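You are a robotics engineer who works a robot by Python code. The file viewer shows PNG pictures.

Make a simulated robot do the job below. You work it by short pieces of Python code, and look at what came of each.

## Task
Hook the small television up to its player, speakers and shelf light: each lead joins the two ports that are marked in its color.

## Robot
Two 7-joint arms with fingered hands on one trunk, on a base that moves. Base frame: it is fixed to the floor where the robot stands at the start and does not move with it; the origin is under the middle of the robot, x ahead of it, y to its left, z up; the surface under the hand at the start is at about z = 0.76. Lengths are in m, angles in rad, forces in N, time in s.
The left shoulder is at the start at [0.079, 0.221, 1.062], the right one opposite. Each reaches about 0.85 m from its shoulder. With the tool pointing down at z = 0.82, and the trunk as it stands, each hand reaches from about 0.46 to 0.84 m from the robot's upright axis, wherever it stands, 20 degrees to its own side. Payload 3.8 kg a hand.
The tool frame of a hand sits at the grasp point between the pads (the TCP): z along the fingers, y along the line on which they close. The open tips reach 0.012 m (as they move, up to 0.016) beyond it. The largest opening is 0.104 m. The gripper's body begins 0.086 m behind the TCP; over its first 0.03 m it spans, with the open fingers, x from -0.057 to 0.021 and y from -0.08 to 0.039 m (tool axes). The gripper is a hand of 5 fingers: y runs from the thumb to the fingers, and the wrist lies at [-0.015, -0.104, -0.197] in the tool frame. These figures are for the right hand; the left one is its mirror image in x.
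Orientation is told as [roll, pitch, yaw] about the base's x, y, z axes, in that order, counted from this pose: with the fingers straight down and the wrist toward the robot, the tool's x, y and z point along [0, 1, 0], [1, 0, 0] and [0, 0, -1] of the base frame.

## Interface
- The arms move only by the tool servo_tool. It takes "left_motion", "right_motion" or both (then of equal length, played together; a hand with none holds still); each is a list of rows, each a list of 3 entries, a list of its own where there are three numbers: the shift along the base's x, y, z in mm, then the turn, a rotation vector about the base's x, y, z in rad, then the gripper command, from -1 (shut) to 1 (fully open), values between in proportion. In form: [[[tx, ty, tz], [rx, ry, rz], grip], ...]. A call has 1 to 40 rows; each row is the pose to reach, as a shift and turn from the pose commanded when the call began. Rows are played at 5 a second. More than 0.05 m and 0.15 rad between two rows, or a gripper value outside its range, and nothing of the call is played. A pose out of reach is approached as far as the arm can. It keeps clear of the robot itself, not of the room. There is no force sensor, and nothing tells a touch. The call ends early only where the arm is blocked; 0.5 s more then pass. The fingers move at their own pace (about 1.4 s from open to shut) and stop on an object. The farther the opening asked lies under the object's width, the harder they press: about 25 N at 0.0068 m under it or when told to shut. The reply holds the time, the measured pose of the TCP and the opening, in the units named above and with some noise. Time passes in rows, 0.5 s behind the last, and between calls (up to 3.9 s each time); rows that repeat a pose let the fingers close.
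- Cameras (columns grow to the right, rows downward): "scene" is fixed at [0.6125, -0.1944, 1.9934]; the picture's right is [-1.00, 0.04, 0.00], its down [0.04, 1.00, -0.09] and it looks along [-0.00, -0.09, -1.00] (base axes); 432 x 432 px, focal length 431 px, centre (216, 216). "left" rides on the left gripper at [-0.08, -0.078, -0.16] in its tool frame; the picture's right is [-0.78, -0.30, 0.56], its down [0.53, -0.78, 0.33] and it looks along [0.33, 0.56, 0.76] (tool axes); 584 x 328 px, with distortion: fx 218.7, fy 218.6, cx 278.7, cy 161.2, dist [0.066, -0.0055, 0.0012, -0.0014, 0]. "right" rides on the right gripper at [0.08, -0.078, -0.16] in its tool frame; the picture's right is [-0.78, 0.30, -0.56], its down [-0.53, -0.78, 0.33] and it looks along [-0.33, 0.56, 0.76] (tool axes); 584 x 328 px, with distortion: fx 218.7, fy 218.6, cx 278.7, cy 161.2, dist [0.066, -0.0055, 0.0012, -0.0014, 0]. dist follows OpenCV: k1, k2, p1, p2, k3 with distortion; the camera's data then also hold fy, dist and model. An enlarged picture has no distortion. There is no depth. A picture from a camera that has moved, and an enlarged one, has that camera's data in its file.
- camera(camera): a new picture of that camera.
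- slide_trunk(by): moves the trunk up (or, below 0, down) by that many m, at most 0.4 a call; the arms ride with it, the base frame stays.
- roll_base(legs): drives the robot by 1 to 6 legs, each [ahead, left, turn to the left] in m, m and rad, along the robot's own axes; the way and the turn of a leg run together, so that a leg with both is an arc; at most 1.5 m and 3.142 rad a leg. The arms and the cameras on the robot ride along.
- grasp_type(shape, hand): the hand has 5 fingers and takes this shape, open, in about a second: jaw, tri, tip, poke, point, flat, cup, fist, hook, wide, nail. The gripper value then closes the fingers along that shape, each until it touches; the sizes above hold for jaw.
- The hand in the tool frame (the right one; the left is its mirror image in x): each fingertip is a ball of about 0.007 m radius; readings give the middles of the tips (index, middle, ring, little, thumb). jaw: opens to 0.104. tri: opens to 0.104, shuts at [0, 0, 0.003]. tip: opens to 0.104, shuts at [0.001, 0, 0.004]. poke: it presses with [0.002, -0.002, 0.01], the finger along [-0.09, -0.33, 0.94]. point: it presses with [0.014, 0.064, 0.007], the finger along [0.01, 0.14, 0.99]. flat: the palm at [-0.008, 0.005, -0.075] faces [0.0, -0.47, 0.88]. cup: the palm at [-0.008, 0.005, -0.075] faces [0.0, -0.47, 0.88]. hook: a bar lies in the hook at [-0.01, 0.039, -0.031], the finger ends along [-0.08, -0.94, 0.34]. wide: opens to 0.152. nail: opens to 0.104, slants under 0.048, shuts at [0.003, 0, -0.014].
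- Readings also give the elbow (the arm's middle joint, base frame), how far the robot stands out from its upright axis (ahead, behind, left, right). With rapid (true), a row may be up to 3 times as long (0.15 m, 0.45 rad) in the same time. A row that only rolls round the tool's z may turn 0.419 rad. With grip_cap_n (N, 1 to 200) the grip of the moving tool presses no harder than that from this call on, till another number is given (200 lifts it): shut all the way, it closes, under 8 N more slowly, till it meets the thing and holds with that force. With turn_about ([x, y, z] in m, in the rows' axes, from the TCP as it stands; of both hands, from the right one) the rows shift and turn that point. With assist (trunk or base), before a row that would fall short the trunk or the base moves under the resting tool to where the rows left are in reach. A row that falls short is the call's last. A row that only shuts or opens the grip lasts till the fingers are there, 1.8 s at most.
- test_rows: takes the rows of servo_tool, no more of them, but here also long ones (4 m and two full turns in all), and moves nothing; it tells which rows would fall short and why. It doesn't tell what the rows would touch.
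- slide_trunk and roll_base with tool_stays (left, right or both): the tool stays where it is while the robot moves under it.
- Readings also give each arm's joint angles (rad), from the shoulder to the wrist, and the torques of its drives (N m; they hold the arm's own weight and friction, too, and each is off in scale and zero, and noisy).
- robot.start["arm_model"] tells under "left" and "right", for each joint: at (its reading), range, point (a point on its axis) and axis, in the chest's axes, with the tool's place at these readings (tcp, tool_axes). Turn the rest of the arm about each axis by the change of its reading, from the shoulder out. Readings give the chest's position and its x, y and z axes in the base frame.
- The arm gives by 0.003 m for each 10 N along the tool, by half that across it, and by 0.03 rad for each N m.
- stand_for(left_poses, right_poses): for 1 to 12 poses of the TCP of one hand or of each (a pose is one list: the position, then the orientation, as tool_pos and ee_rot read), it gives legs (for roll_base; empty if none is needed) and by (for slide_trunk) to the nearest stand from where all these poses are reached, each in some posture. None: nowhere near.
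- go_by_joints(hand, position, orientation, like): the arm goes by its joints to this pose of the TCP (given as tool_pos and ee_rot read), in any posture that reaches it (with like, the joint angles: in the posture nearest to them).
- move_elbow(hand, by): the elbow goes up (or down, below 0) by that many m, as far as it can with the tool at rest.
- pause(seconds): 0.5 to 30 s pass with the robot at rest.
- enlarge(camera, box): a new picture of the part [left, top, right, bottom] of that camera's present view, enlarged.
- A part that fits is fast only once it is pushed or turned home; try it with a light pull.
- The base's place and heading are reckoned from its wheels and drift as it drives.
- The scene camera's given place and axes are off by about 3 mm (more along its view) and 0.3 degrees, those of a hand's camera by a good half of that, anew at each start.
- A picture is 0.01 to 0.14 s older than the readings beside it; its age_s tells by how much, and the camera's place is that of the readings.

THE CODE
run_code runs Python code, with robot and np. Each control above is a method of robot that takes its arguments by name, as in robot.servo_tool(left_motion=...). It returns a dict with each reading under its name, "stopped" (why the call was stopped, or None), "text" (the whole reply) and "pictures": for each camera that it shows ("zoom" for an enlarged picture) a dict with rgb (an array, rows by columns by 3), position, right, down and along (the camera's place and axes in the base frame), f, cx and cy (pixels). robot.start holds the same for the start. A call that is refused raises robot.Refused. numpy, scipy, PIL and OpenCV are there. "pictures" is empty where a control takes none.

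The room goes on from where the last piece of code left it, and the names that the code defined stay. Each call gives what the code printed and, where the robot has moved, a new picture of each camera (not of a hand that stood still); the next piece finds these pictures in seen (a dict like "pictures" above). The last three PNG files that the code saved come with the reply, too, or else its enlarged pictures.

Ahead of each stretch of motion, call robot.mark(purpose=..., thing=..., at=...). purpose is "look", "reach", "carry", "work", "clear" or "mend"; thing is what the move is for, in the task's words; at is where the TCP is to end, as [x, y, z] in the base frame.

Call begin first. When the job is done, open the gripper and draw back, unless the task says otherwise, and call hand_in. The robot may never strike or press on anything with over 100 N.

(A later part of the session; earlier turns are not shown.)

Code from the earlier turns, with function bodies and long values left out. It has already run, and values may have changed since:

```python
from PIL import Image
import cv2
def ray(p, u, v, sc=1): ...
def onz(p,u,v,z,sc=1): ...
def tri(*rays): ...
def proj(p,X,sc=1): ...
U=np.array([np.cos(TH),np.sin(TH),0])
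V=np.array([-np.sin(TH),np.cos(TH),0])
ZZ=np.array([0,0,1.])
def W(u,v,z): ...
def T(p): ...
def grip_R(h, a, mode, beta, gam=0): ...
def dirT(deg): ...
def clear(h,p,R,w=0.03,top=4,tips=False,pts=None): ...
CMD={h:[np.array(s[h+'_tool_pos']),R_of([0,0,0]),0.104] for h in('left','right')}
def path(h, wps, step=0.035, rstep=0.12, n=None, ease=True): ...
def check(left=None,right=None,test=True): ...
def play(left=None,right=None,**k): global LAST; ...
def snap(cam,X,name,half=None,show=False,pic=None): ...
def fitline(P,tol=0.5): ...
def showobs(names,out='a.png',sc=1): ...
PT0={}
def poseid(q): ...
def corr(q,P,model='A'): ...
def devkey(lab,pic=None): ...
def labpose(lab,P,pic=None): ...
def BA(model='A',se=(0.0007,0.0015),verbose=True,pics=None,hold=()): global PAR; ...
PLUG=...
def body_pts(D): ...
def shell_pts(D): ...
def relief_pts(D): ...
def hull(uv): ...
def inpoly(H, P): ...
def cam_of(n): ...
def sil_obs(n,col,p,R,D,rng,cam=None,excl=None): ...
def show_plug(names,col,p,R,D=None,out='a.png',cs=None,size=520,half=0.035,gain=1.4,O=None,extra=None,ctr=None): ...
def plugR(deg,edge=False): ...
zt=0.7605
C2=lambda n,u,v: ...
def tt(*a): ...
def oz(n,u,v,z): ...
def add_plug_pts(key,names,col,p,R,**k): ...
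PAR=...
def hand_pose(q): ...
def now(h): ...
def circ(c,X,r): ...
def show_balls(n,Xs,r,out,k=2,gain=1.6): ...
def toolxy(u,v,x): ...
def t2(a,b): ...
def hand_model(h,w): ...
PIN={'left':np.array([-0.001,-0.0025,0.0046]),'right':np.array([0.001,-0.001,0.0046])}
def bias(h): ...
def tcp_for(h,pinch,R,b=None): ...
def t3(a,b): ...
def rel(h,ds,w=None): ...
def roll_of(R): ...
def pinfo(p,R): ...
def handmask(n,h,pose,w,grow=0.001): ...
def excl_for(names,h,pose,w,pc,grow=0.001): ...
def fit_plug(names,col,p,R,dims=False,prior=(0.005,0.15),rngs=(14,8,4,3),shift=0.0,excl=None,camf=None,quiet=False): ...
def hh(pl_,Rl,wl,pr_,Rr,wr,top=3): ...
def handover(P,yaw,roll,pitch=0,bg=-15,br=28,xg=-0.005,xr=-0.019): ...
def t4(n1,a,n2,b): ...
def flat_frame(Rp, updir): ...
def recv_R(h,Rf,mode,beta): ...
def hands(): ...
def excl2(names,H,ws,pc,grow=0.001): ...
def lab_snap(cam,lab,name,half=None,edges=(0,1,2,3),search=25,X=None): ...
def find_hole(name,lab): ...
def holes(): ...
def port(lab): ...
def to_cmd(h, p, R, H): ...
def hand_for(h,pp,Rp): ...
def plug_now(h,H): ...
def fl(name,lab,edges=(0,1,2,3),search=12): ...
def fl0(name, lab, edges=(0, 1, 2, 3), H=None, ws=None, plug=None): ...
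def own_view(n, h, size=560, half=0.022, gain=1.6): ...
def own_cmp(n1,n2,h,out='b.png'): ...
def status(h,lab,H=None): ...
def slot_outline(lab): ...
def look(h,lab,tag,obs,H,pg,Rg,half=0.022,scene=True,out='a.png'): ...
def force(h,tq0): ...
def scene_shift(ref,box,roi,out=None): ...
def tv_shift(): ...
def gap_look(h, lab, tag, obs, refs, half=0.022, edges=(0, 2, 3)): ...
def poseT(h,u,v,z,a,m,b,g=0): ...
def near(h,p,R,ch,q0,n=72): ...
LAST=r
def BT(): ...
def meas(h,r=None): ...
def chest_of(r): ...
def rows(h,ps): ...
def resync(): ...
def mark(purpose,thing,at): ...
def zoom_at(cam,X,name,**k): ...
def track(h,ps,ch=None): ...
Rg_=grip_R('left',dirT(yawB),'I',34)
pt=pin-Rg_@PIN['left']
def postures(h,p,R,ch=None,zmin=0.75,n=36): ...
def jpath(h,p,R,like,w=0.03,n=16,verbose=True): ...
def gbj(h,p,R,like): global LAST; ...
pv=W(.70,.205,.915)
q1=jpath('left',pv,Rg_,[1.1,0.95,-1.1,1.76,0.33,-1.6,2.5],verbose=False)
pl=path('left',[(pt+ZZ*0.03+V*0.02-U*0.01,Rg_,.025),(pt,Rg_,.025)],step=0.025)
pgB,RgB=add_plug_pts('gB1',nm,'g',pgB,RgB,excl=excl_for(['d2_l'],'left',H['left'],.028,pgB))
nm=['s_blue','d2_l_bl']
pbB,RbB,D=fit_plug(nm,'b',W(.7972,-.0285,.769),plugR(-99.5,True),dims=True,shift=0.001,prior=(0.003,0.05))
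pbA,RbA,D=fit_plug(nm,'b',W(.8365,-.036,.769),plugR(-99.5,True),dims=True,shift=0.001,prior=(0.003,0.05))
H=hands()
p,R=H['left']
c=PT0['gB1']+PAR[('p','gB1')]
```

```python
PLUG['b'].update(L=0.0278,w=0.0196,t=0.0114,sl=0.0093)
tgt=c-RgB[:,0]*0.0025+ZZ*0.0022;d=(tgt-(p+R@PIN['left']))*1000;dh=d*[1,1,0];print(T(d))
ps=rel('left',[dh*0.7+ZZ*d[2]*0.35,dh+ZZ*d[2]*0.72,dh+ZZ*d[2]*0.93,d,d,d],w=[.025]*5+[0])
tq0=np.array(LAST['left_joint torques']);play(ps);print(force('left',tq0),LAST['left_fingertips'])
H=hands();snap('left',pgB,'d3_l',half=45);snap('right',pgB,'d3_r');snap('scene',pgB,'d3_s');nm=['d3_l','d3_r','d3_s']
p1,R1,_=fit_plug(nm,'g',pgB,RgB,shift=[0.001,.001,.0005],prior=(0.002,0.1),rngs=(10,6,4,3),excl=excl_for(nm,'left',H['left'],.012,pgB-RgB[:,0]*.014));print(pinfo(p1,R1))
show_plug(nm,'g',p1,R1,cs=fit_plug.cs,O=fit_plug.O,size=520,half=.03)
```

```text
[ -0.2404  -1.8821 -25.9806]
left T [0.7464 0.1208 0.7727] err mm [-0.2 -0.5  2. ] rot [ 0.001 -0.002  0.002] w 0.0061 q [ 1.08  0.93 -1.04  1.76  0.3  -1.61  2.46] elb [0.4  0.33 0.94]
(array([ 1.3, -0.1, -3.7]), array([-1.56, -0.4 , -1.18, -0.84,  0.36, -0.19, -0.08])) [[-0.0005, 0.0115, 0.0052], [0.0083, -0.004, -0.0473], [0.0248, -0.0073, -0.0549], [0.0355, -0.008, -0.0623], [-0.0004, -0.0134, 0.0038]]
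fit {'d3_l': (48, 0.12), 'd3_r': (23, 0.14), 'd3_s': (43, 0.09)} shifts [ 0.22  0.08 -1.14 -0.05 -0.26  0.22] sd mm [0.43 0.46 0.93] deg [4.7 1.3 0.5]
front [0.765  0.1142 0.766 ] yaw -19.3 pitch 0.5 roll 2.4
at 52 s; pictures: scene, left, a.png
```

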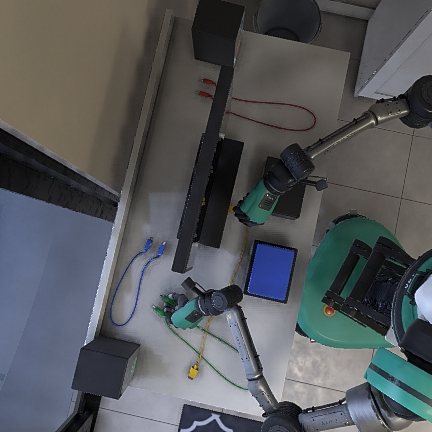

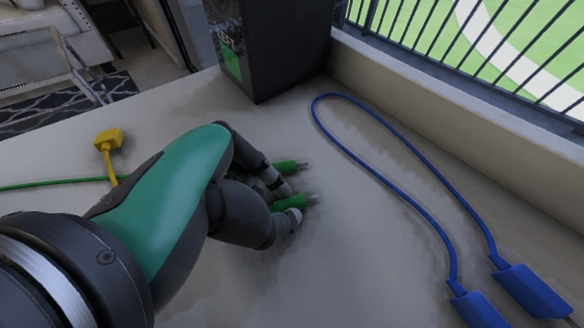

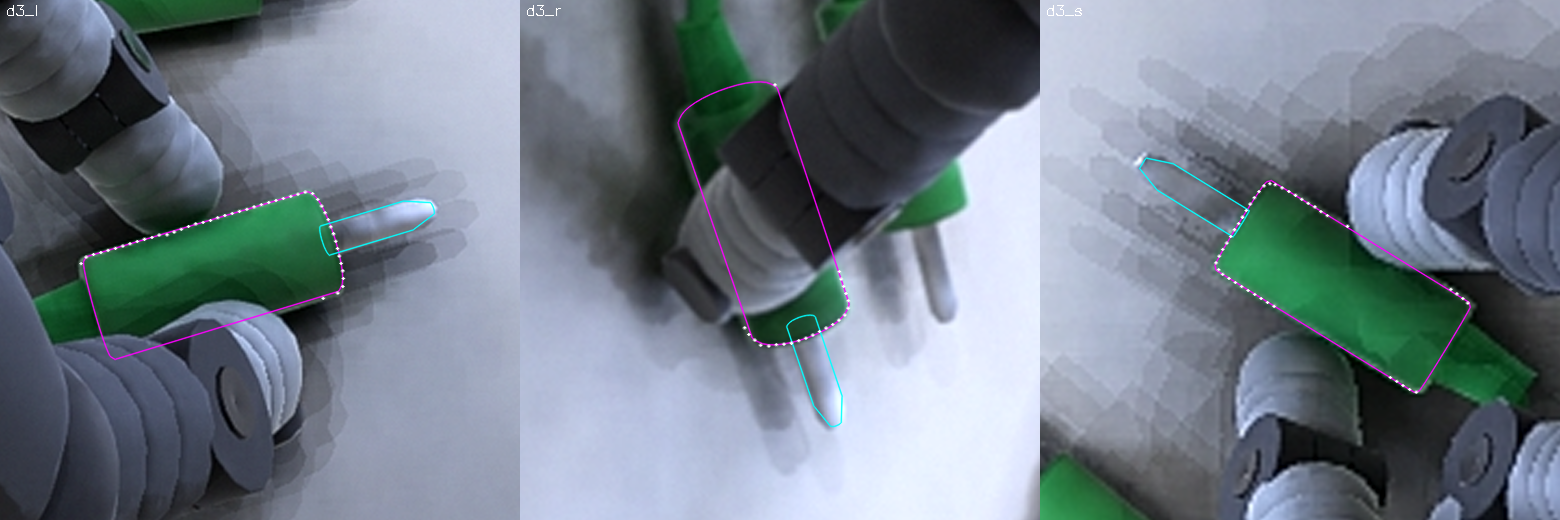

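```python
mark('carry','green lead plug to the left speaker',port('spkL')[0]-U*0.018)
play(rel('left',[ZZ*5,ZZ*12,ZZ*22]));print(LAST['left_fingertips'])
H=hands();pg=p1+ZZ*0.02;snap('left',pg,'d4_l',half=45);snap('right',pg,'d4_r');snap('scene',pg,'d4_s');nm=['d4_l','d4_r','d4_s']
show_plug(nm,'g',pg,R1,size=520,half=.03)
own_cmp('d3_l','d4_l','left')
```

```text
left T [0.745  0.1214 0.792 ] err mm [-1.6  0.1 -0.7] rot [0.002 0.003 0.001] w 0.0 q [ 1.1   0.94 -1.02  1.79  0.32 -1.65  2.44] elb [0.4  0.33 0.95]
[[-0.0026, -0.0015, 0.0019], [0.0083, -0.004, -0.0473], [0.0248, -0.0073, -0.0549], [0.0355, -0.008, -0.0623], [0.0073, 0.0, 0.0009]]
at 53 s; pictures: scene, left, a.png, b.png
```

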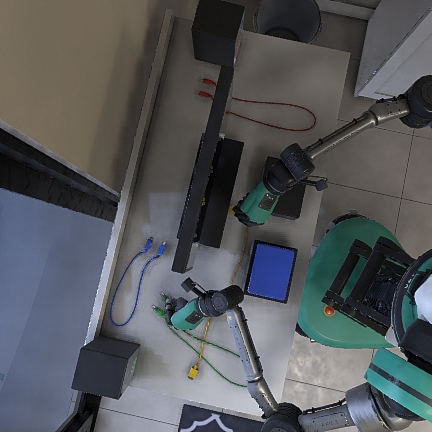

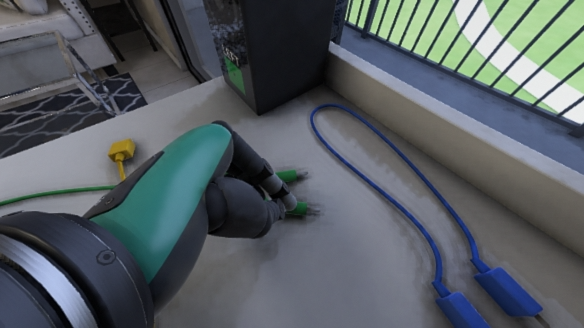

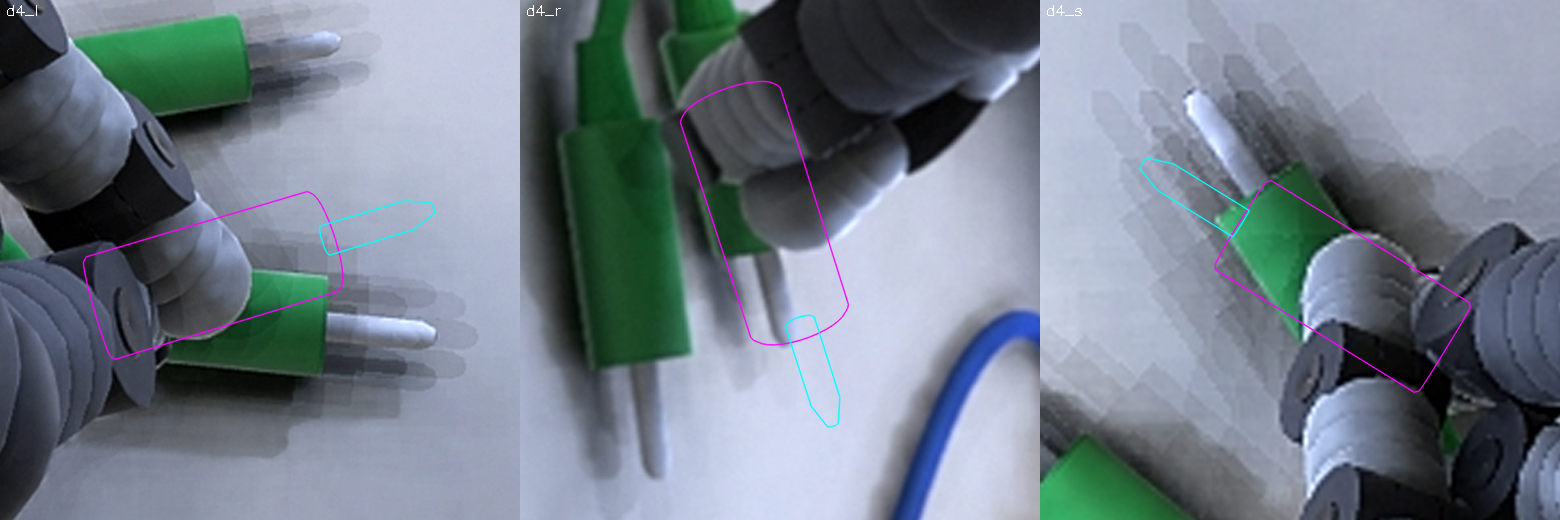

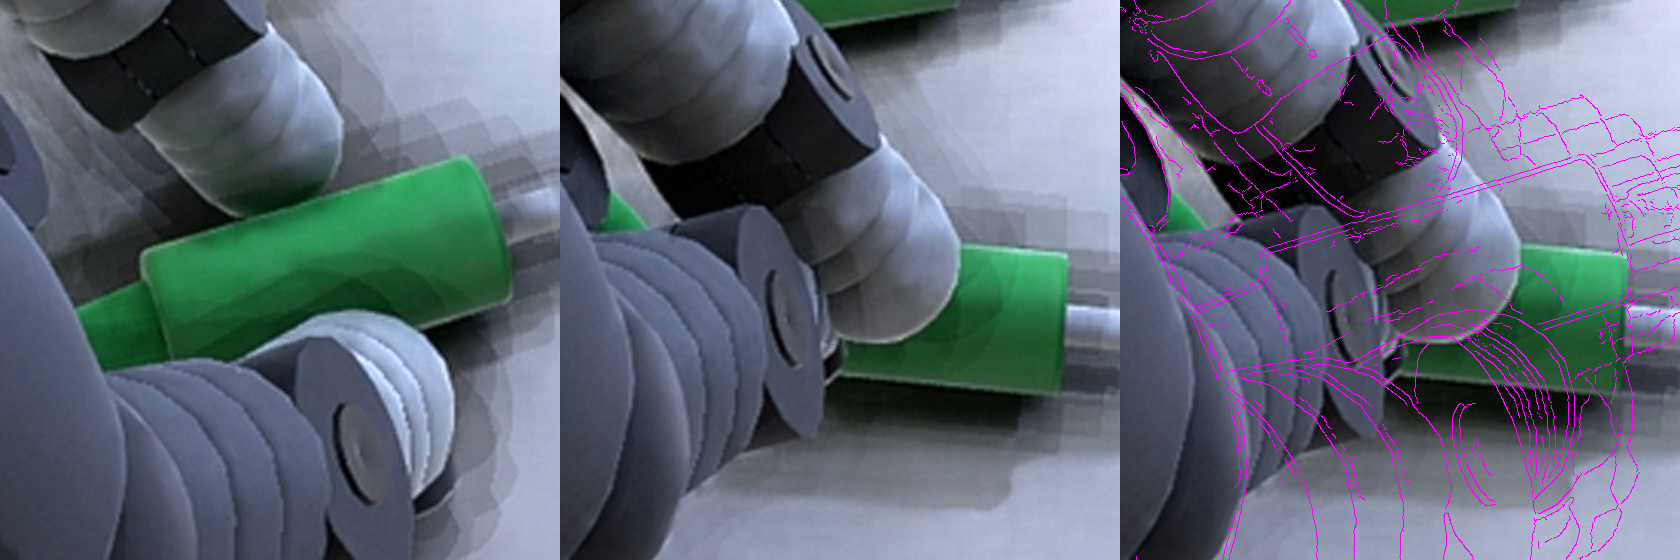

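```python
mark('mend','green lead plug',CMD['left'][0])
play(rel('left',[ZZ*4,ZZ*8],w=0.02)) if False else None
r=robot.grasp_type(shape='nail',hand='left');LAST=r;CMD['left'][2]=0.104;print(r['left_width'],r['left_fingertips'])
x=onz(cam_of('d4_s'),*proj(cam_of('d4_s'),p1)[0],zt+.006)
snap('scene',pgB,'d5_s');snap('right',pgB,'d5_r');snap('left',pgB,'d5_l',half=45);H=hands();nm=['d5_s','d5_r','d5_l']
pgB,RgB,_=fit_plug(nm,'g',W(.7645,.1105,.766),plugR(-40),shift=[.0004,.001,.001],prior=(0.004,0.15),rngs=(16,10,6,4,3),excl=excl_for(nm,'left',H['left'],.104,pgB));print(pinfo(pgB,RgB))
show_plug(nm,'g',pgB,RgB,cs=fit_plug.cs,O=fit_plug.O,size=420)
```

```text
0.0954 [[0.0, 0.0542, 0.0045], [0.0088, -0.0043, -0.0482], [0.0248, -0.0073, -0.0549], [0.0355, -0.008, -0.0623], [0.0014, -0.0564, 0.0025]]
fit {'d5_s': (71, 0.06), 'd5_r': (34, 0.33), 'd5_l': (79, 0.24)} shifts [-0.42  0.2  -1.5   0.04 -0.49  0.8 ] sd mm [0.37 0.4  0.86] deg [6.1 0.9 0.4]
front [0.7655 0.1121 0.7664] yaw -42.8 pitch 0.0 roll 0.0
at 54 s; pictures: scene, left, a.png
```

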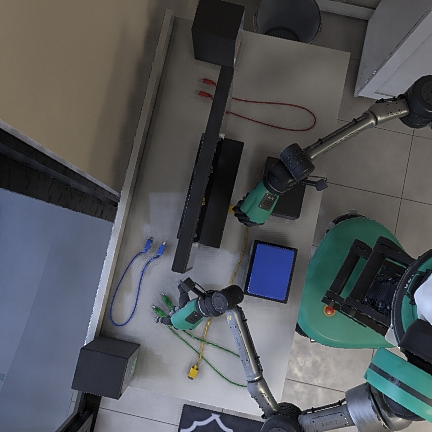

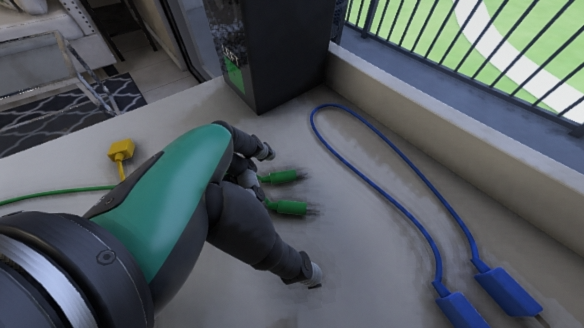

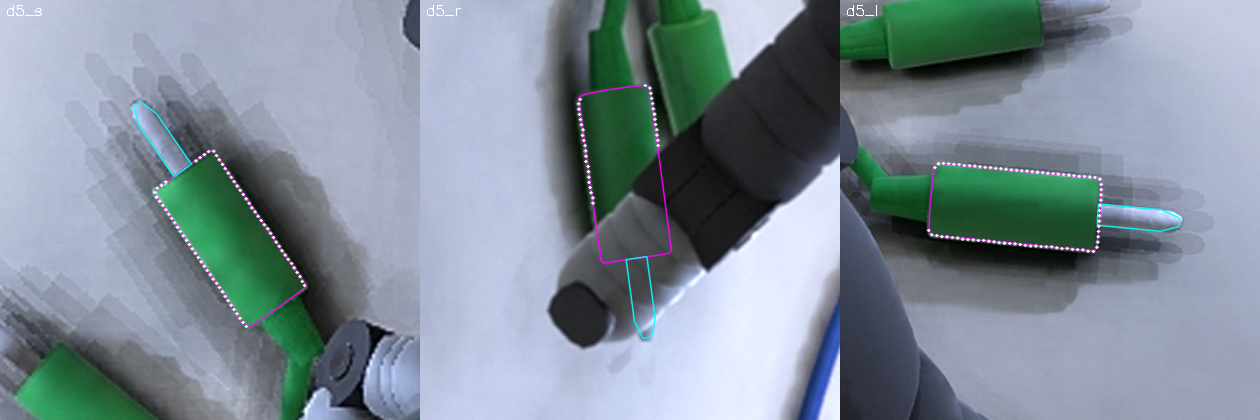

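```python
PINN=np.array([-0.002,-0.003,-0.011])
for aa in(-43,-35):
  for b in(20,26,30,34):
    Rg_=grip_R('left',dirT(aa),'I',b);pin=pgB-RgB[:,0]*0.016;pin[2]=zt+0.008;print(aa,b,clear('left',pin-Rg_@PINN,Rg_,.022,3))
Rg_=grip_R('left',dirT(-43),'I',30);pin[2]=zt+0.034;pt=pin-Rg_@PINN
pl=path('left',[(pt,Rg_,.022)],step=0.02,n=6);check(pl)
```

```text
-43 20 [(-3, 'table', 'index'), (10, 'screen', 'cam'), (75, 'lens', 'wrist')]
-43 26 [(-3, 'table', 'index'), (22, 'screen', 'cam'), (67, 'lens', 'wrist')]
-43 30 [(-3, 'table', 'index'), (31, 'screen', 'cam'), (63, 'lens', 'wrist')]
-43 34 [(-2, 'table', 'index'), (39, 'screen', 'cam'), (60, 'lens', 'wrist')]
-35 20 [(-3, 'table', 'index'), (5, 'screen', 'cam'), (71, 'lens', 'wrist')]
-35 26 [(-3, 'table', 'index'), (16, 'screen', 'cam'), (59, 'lens', 'wrist')]
-35 30 [(-3, 'table', 'index'), (23, 'screen', 'cam'), (52, 'lens', 'wrist')]
-35 34 [(-2, 'table', 'index'), (30, 'screen', 'cam'), (46, 'lens', 'wrist')]
left 6 rows; min clear ((14, 'screen', 'cam'), 0)
every row is in reach
left fingertips at the last pose, as now bent (base frame): [[0.815, -0.036, 0.781], [0.746, -0.042, 0.82], [0.733, -0.028, 0.819], [0.726, -0.018, 0.82], [0.717, -0.098, 0.783]]
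at 56 s; pictures: scene
```

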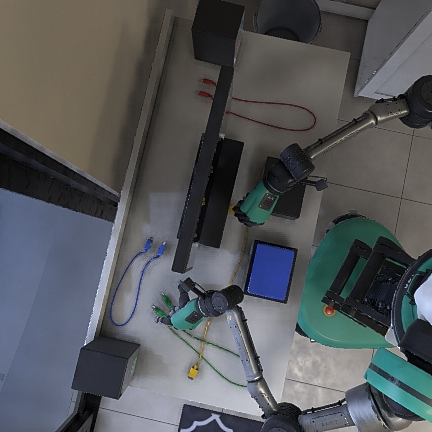

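```python
Rg_=grip_R('left',dirT(-43),'I',22);pin=pgB-RgB[:,0]*0.016;pin[2]=zt+0.040;pt=pin-Rg_@PINN
pl=path('left',[(pt,Rg_,.022)],n=6);pl=[(p_,R_,.022) for p_,R_,_ in pl];check(pl,test=False)
play(pl);print(LAST['left_fingertips'])
H=hands();p,R=H['left'];snap('left',pin-ZZ*0.012,'d6_l',half=50);snap('right',pin-ZZ*0.005,'d6_r');snap('scene',pin,'d6_s')
tips=[p+R@(np.array(x)+[0,-0.0025,0]) for x in LAST['left_fingertips']]
show_balls('d6_l',tips,0.007,'a.png');show_balls('d6_r',tips,0.007,'b.png',gain=2.2);show_balls('d6_s',tips,0.007,'c.png')
```

```text
left 6 rows; min clear ((12, 'screen', 'cam'), 0)
left T [0.7569 0.1253 0.7895] err mm [-0.6  1.7 -0.1] rot [0.001 0.003 0.   ] w 0.0293 q [ 1.16  1.04 -1.03  1.74  0.55 -1.38  1.94] elb [0.4  0.35 0.97]
[[-0.0022, 0.0201, -0.0139], [0.0086, -0.0037, -0.0472], [0.0252, -0.007, -0.0565], [0.0355, -0.008, -0.0623], [-0.0017, -0.0226, -0.0149]]
at 60 s; pictures: scene, left, a.png, b.png, c.png
```

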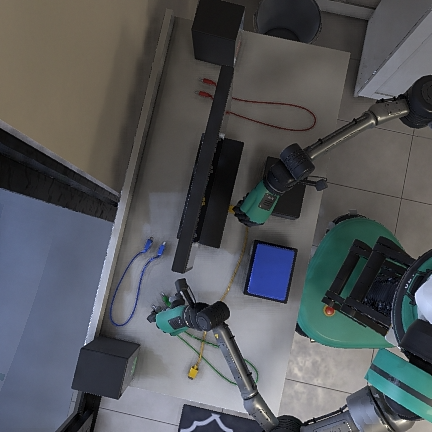

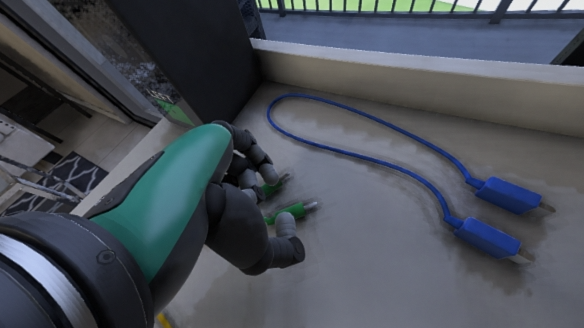

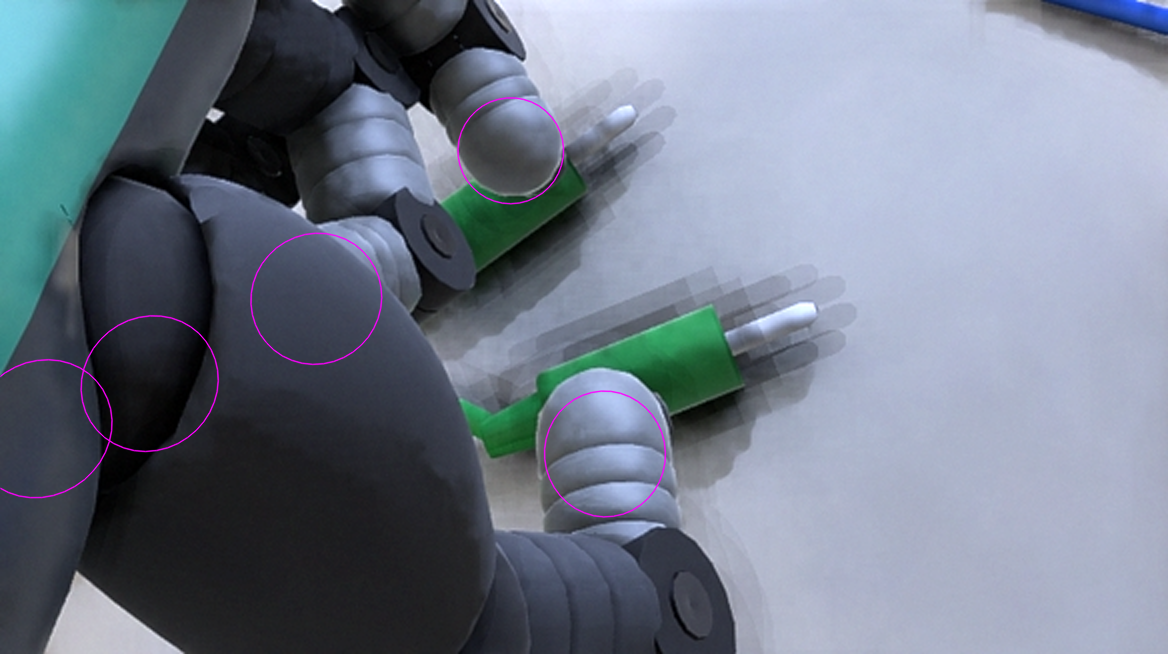

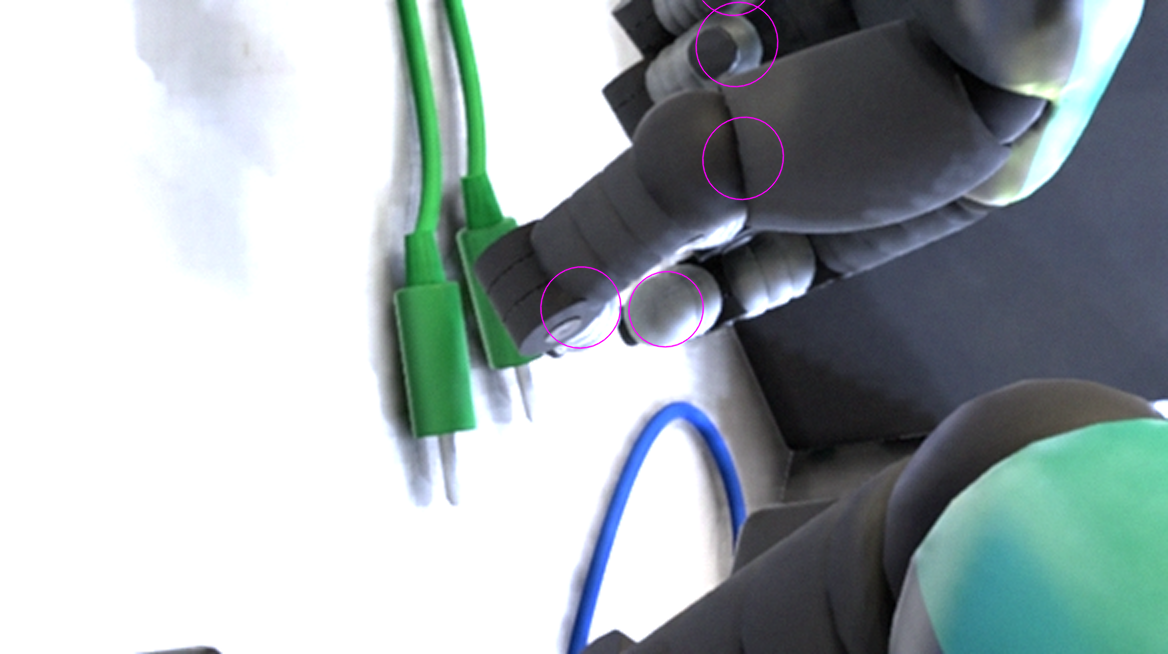

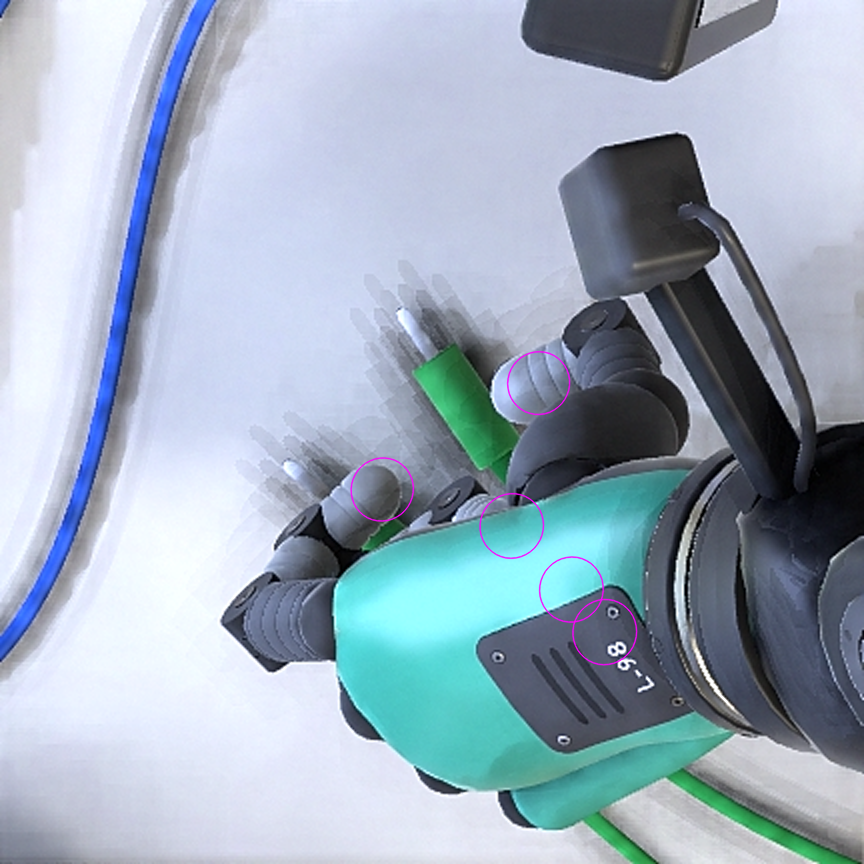

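```python
def t5(**kw):x,e=tri(*[ray(cam_of(n),a[0]/2,a[1]/2) for n,a in kw.items()]);return 'T',np.round(T(x),4),'tool',np.round(R.T@(x-p),4),e
print('tIP',*t5(d6_l=(690,605),d6_r=(562,331),d6_s=(592,321)))
print('iDIP',*t5(d6_l=(497,22),d6_s=(300,526)))
print('ttip',*t5(d6_l=(602,432),d6_s=(523,390)))
print('itip',*t5(d6_l=(510,141),d6_r=(667,303),d6_s=(369,494)))
print('inail',*t5(d6_l=(530,194),d6_r=(626,332)))
print('tnail',*t5(d6_l=(668,410),d6_r=(556,356)))
print('mDIP',*t5(d6_l=(437,236),d6_s=(450,495)))
nm=['d6_l','d6_r','d6_s'];pg_,Rg2,_=fit_plug(nm,'g',pgB,RgB,shift=[.001,.001,.0004],prior=(0.002,0.05),rngs=(8,4,3),excl=excl_for(nm,'left',H['left'],.03,pgB));print(pinfo(pg_,Rg2))
```

```text
tIP T [0.7275 0.0915 0.8088] tool [-0.0071 -0.0442 -0.0171] [0.8, 0.1, 0.8]
iDIP T [0.7835 0.1508 0.8045] tool [-0.0061  0.0374 -0.0129] [0.0, 0.0]
ttip T [0.7406 0.1114 0.7994] tool [ 0.     -0.0207 -0.0099] [0.4, 0.4]
itip T [0.7689 0.1411 0.8029] tool [-0.0018  0.0203 -0.013 ] [0.7, 1.2, 1.1]
inail T [0.7659 0.1356 0.7968] tool [-0.0009  0.0142 -0.0067] [1.6, 1.6]
tnail T [0.7463 0.1065 0.7968] tool [-0.006  -0.0204 -0.0046] [0.4, 0.4]
mDIP T [0.7501 0.1355 0.8162] tool [ 0.0025  0.0034 -0.0291] [0.6, 0.6]
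fit {'d6_l': (48, 0.14), 'd6_r': (57, 0.25), 'd6_s': (63, 0.09)} shifts [ 0.35  0.82 -0.97 -0.04 -0.28  0.16] sd mm [0.36 0.41 0.92] deg [2.8 0.5 0.4]
front [0.7656 0.1122 0.7657] yaw -43.3 pitch 0.5 roll -1.1
at 60 s; pictures: none, as the robot has not moved
```

```python
PINN=np.array([-0.001,-0.0015,-0.0115])
ag=dirT(-43.3);pin=pg_-ag*0.0165
def nailpose(b,ahead,tcpz):
    R_=grip_R('left',ag,'I',b);x=pin+ag*ahead-R_@PINN;x[2]=tcpz;return x,R_
# lowest finger points below the TCP for a lean
low=lambda b:max(z*np.cos(np.radians(b))+x*np.sin(np.radians(b)) for x,z in[(0.004,-0.002),(0.0115,-0.0055),(0.011,-0.009)])
bl=H['left'][0]-CMD['left'][0];print(T(bl),low(22),low(30))
wp=[nailpose(29,0.018,0.783),nailpose(30,0.027,0.771),nailpose(30,0.027,zt+low(30)+0.0025),nailpose(27,0.016,zt+low(27)+0.0025),nailpose(24,0.006,zt+low(24)+0.0025),nailpose(22,0,zt+low(22)+0.002)]
for x,R_ in wp:print(T(x),[c for c in clear('left',x,R_,.03,3) if c[1]!='table'])
ps=[(x-bl*0.6,R_,.022) for x,R_ in wp];print(robot.test_rows(left_motion=rows('left',ps))['text'])
tq0=np.array(LAST['left_joint torques']);play(ps);print(force('left',tq0),LAST['left_fingertips'])
H=hands();p,R=H['left'];snap('left',pin,'d7_l',half=50,show=True);snap('right',pin+ZZ*0.005,'d7_r',show=True);snap('scene',pin,'d7_s',show=True)
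```

```text
[-0.0001  0.0005  0.0007] -0.0003559413354699268 0.000986860279185586
[0.7711 0.1091 0.783 ] [(15, 'screen', 'cam'), (80, 'lens', 'wrist')]
[0.7778 0.1028 0.771 ] [(11, 'screen', 'cam'), (72, 'lens', 'wrist')]
[0.7778 0.1028 0.764 ] [(11, 'screen', 'cam'), (67, 'lens', 'wrist')]
[0.7694 0.1107 0.7633] [(12, 'screen', 'cam'), (70, 'lens', 'wrist')]
[0.7617 0.1179 0.7628] [(13, 'screen', 'cam'), (73, 'lens', 'wrist')]
[0.7571 0.1223 0.7621] [(13, 'screen', 'cam'), (74, 'lens', 'wrist')]
every row is in reach
left fingertips at the last pose, as now bent (base frame): [[0.779, -0.053, 0.775], [0.747, -0.046, 0.802], [0.735, -0.033, 0.803], [0.727, -0.023, 0.806], [0.744, -0.075, 0.776]]
left T [0.7571 0.1221 0.7629] err mm [-0.1  0.1  1.1] rot [-0.005  0.002 -0.001] w 0.0221 q [ 1.12  1.02 -1.04  1.71  0.5  -1.33  1.96] elb [0.4  0.35 0.96]
(array([-1.1,  0.7, -0.8]), array([-0.61,  0.24, -0.8 , -0.29,  0.32, -0.38, -0.04])) [[-0.0027, 0.0187, -0.0132], [0.0086, -0.0037, -0.0472], [0.0252, -0.0069, -0.0551], [0.0367, -0.0087, -0.061], [-0.0018, -0.0191, -0.015]]
at 62 s; pictures: scene, left, d7_l.png, d7_r.png, d7_s.png
```

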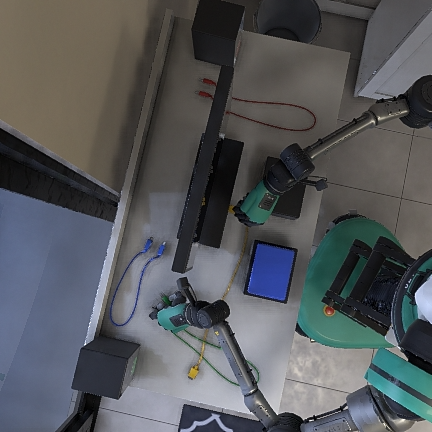

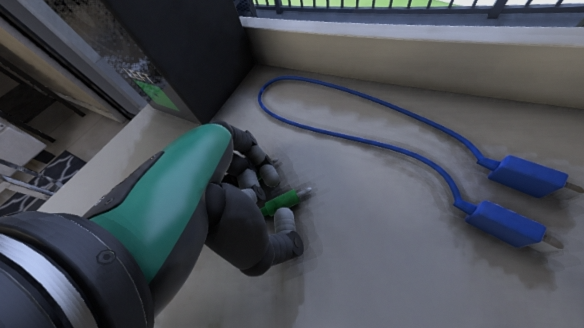

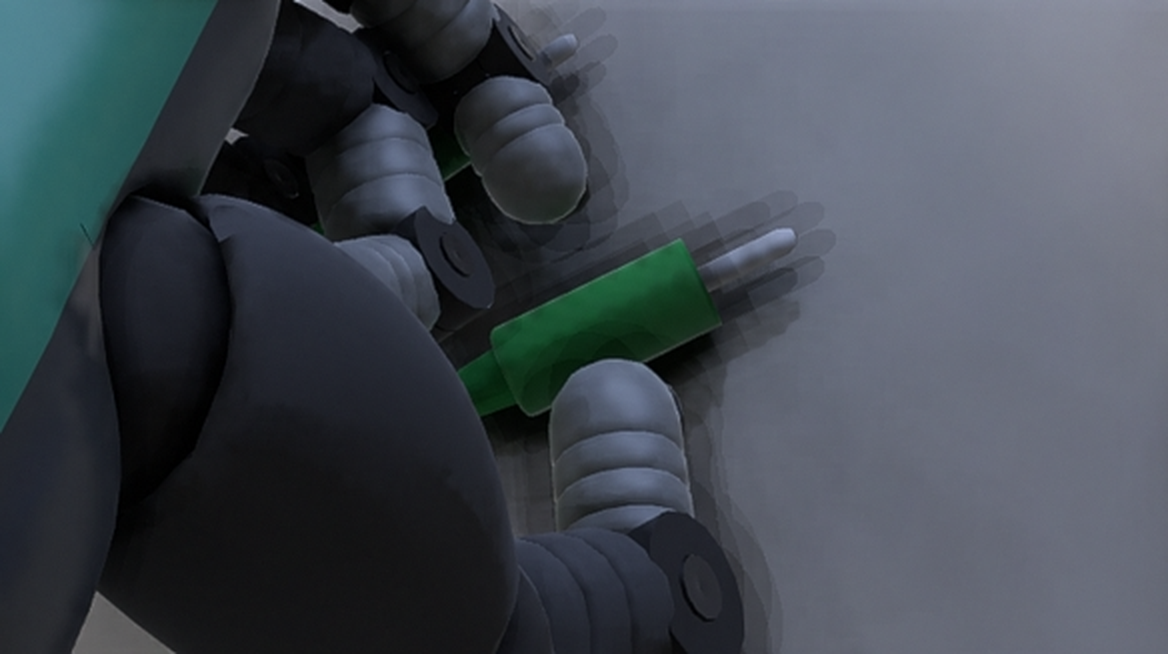

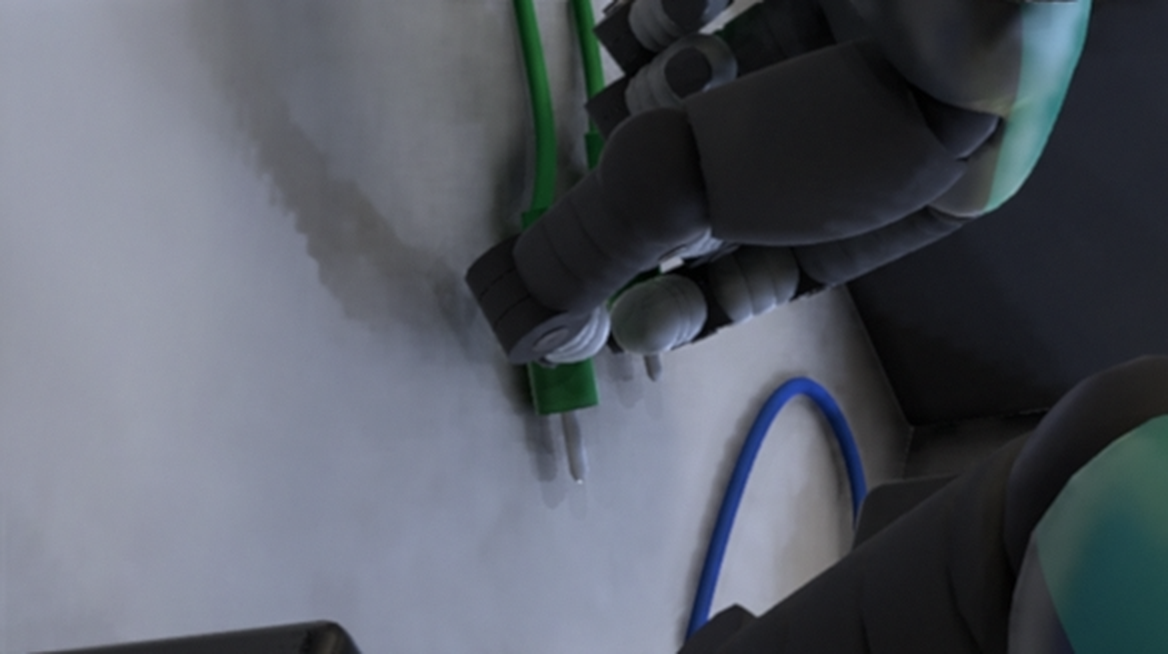

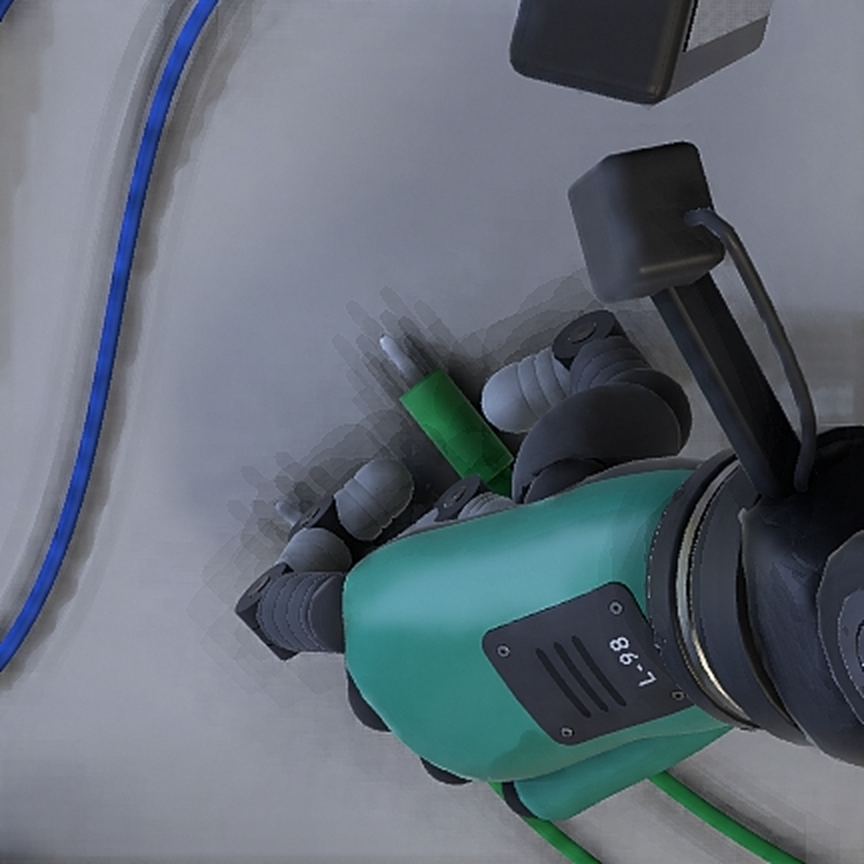

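```python
import inspect,time
s=robot.camera(camera='scene')['pictures']['scene'];Image.fromarray(cv2.resize(s['rgb'],None,fx=2.4,fy=2.4,interpolation=cv2.INTER_CUBIC)).save('a.png')
l=now('left');r=now('right')
Image.fromarray(np.concatenate([cv2.resize(l['rgb'],None,fx=2,fy=2,interpolation=cv2.INTER_CUBIC),cv2.resize(r['rgb'],None,fx=2,fy=2,interpolation=cv2.INTER_CUBIC)],0)).save('b.png')
qs=[snap('left',pg_-RgB[:,0]*0.012,'e0_l',half=50),snap('right',pg_-RgB[:,0]*0.012,'e0_r',half=27),snap('scene',pg_,'e0_s')]
print([q['rgb'].shape for q in qs])
show_plug(['e0_l','e0_r','e0_s'],'g',pg_,RgB,out='c.png',half=0.05,size=600)
print(LAST['text'])
```

```text
[(327, 584, 3), (327, 584, 3), (432, 432, 3)]
clock: 61.6
left_tool_pos: [0.765, -0.0659, 0.7629]
left_ee_rot: [-0.387, 0.004, 0.569]
left_width: 0.0221
left_shape: nail
left_fingertips: [[-0.0027, 0.0187, -0.0132], [0.0086, -0.0037, -0.0472], [0.0252, -0.0069, -0.0551], [0.0367, -0.0087, -0.061], [-0.0018, -0.0191, -0.015]]
left_joint angles: [1.115, 1.019, -1.038, 1.707, 0.501, -1.332, 1.957]
left_joint torques: [13.25, 4.14, 8.21, 1.21, -0.5, 0.06, -0.15]
left_elbow: [0.4717, 0.2396, 0.963]
right_tool_pos: [0.5439, -0.3058, 0.8924]
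right_ee_rot: [-0.496, -0.02, 1.267]
right_width: 0.0334
right_shape: tip
right_fingertips: [[-0.0002, 0.0232, 0.0039], [-0.0087, -0.0043, -0.0482], [-0.0248, -0.0063, -0.056], [-0.0363, -0.0092, -0.0605], [0.0002, -0.0245, 0.0034]]
right_joint angles: [1.712, 0.606, -1.421, 1.676, 1.693, -0.885, -0.988]
right_joint torques: [14.95, -0.5, 8.35, 0.44, 0.3, 0.95, 0.07]
right_elbow: [0.1337, -0.5173, 1.0428]
left joints allow a turn about the tool's z of: [1.222, -1.92]
trunk travel left (down, up): [-0.151, 0.306]
robot x, y, heading: [0.0379, -0.0353, -0.556]
stands out: [0.655, 0.371, 0.532, 0.433]
chest position: [0.0751, -0.0527, 1.0735]
chest axes: [[0.8248, -0.5115, -0.2411], [0.5271, 0.8498, 0.0001], [0.2049, -0.1272, 0.9705]]
at 62 s; pictures: a.png, b.png, c.png
```

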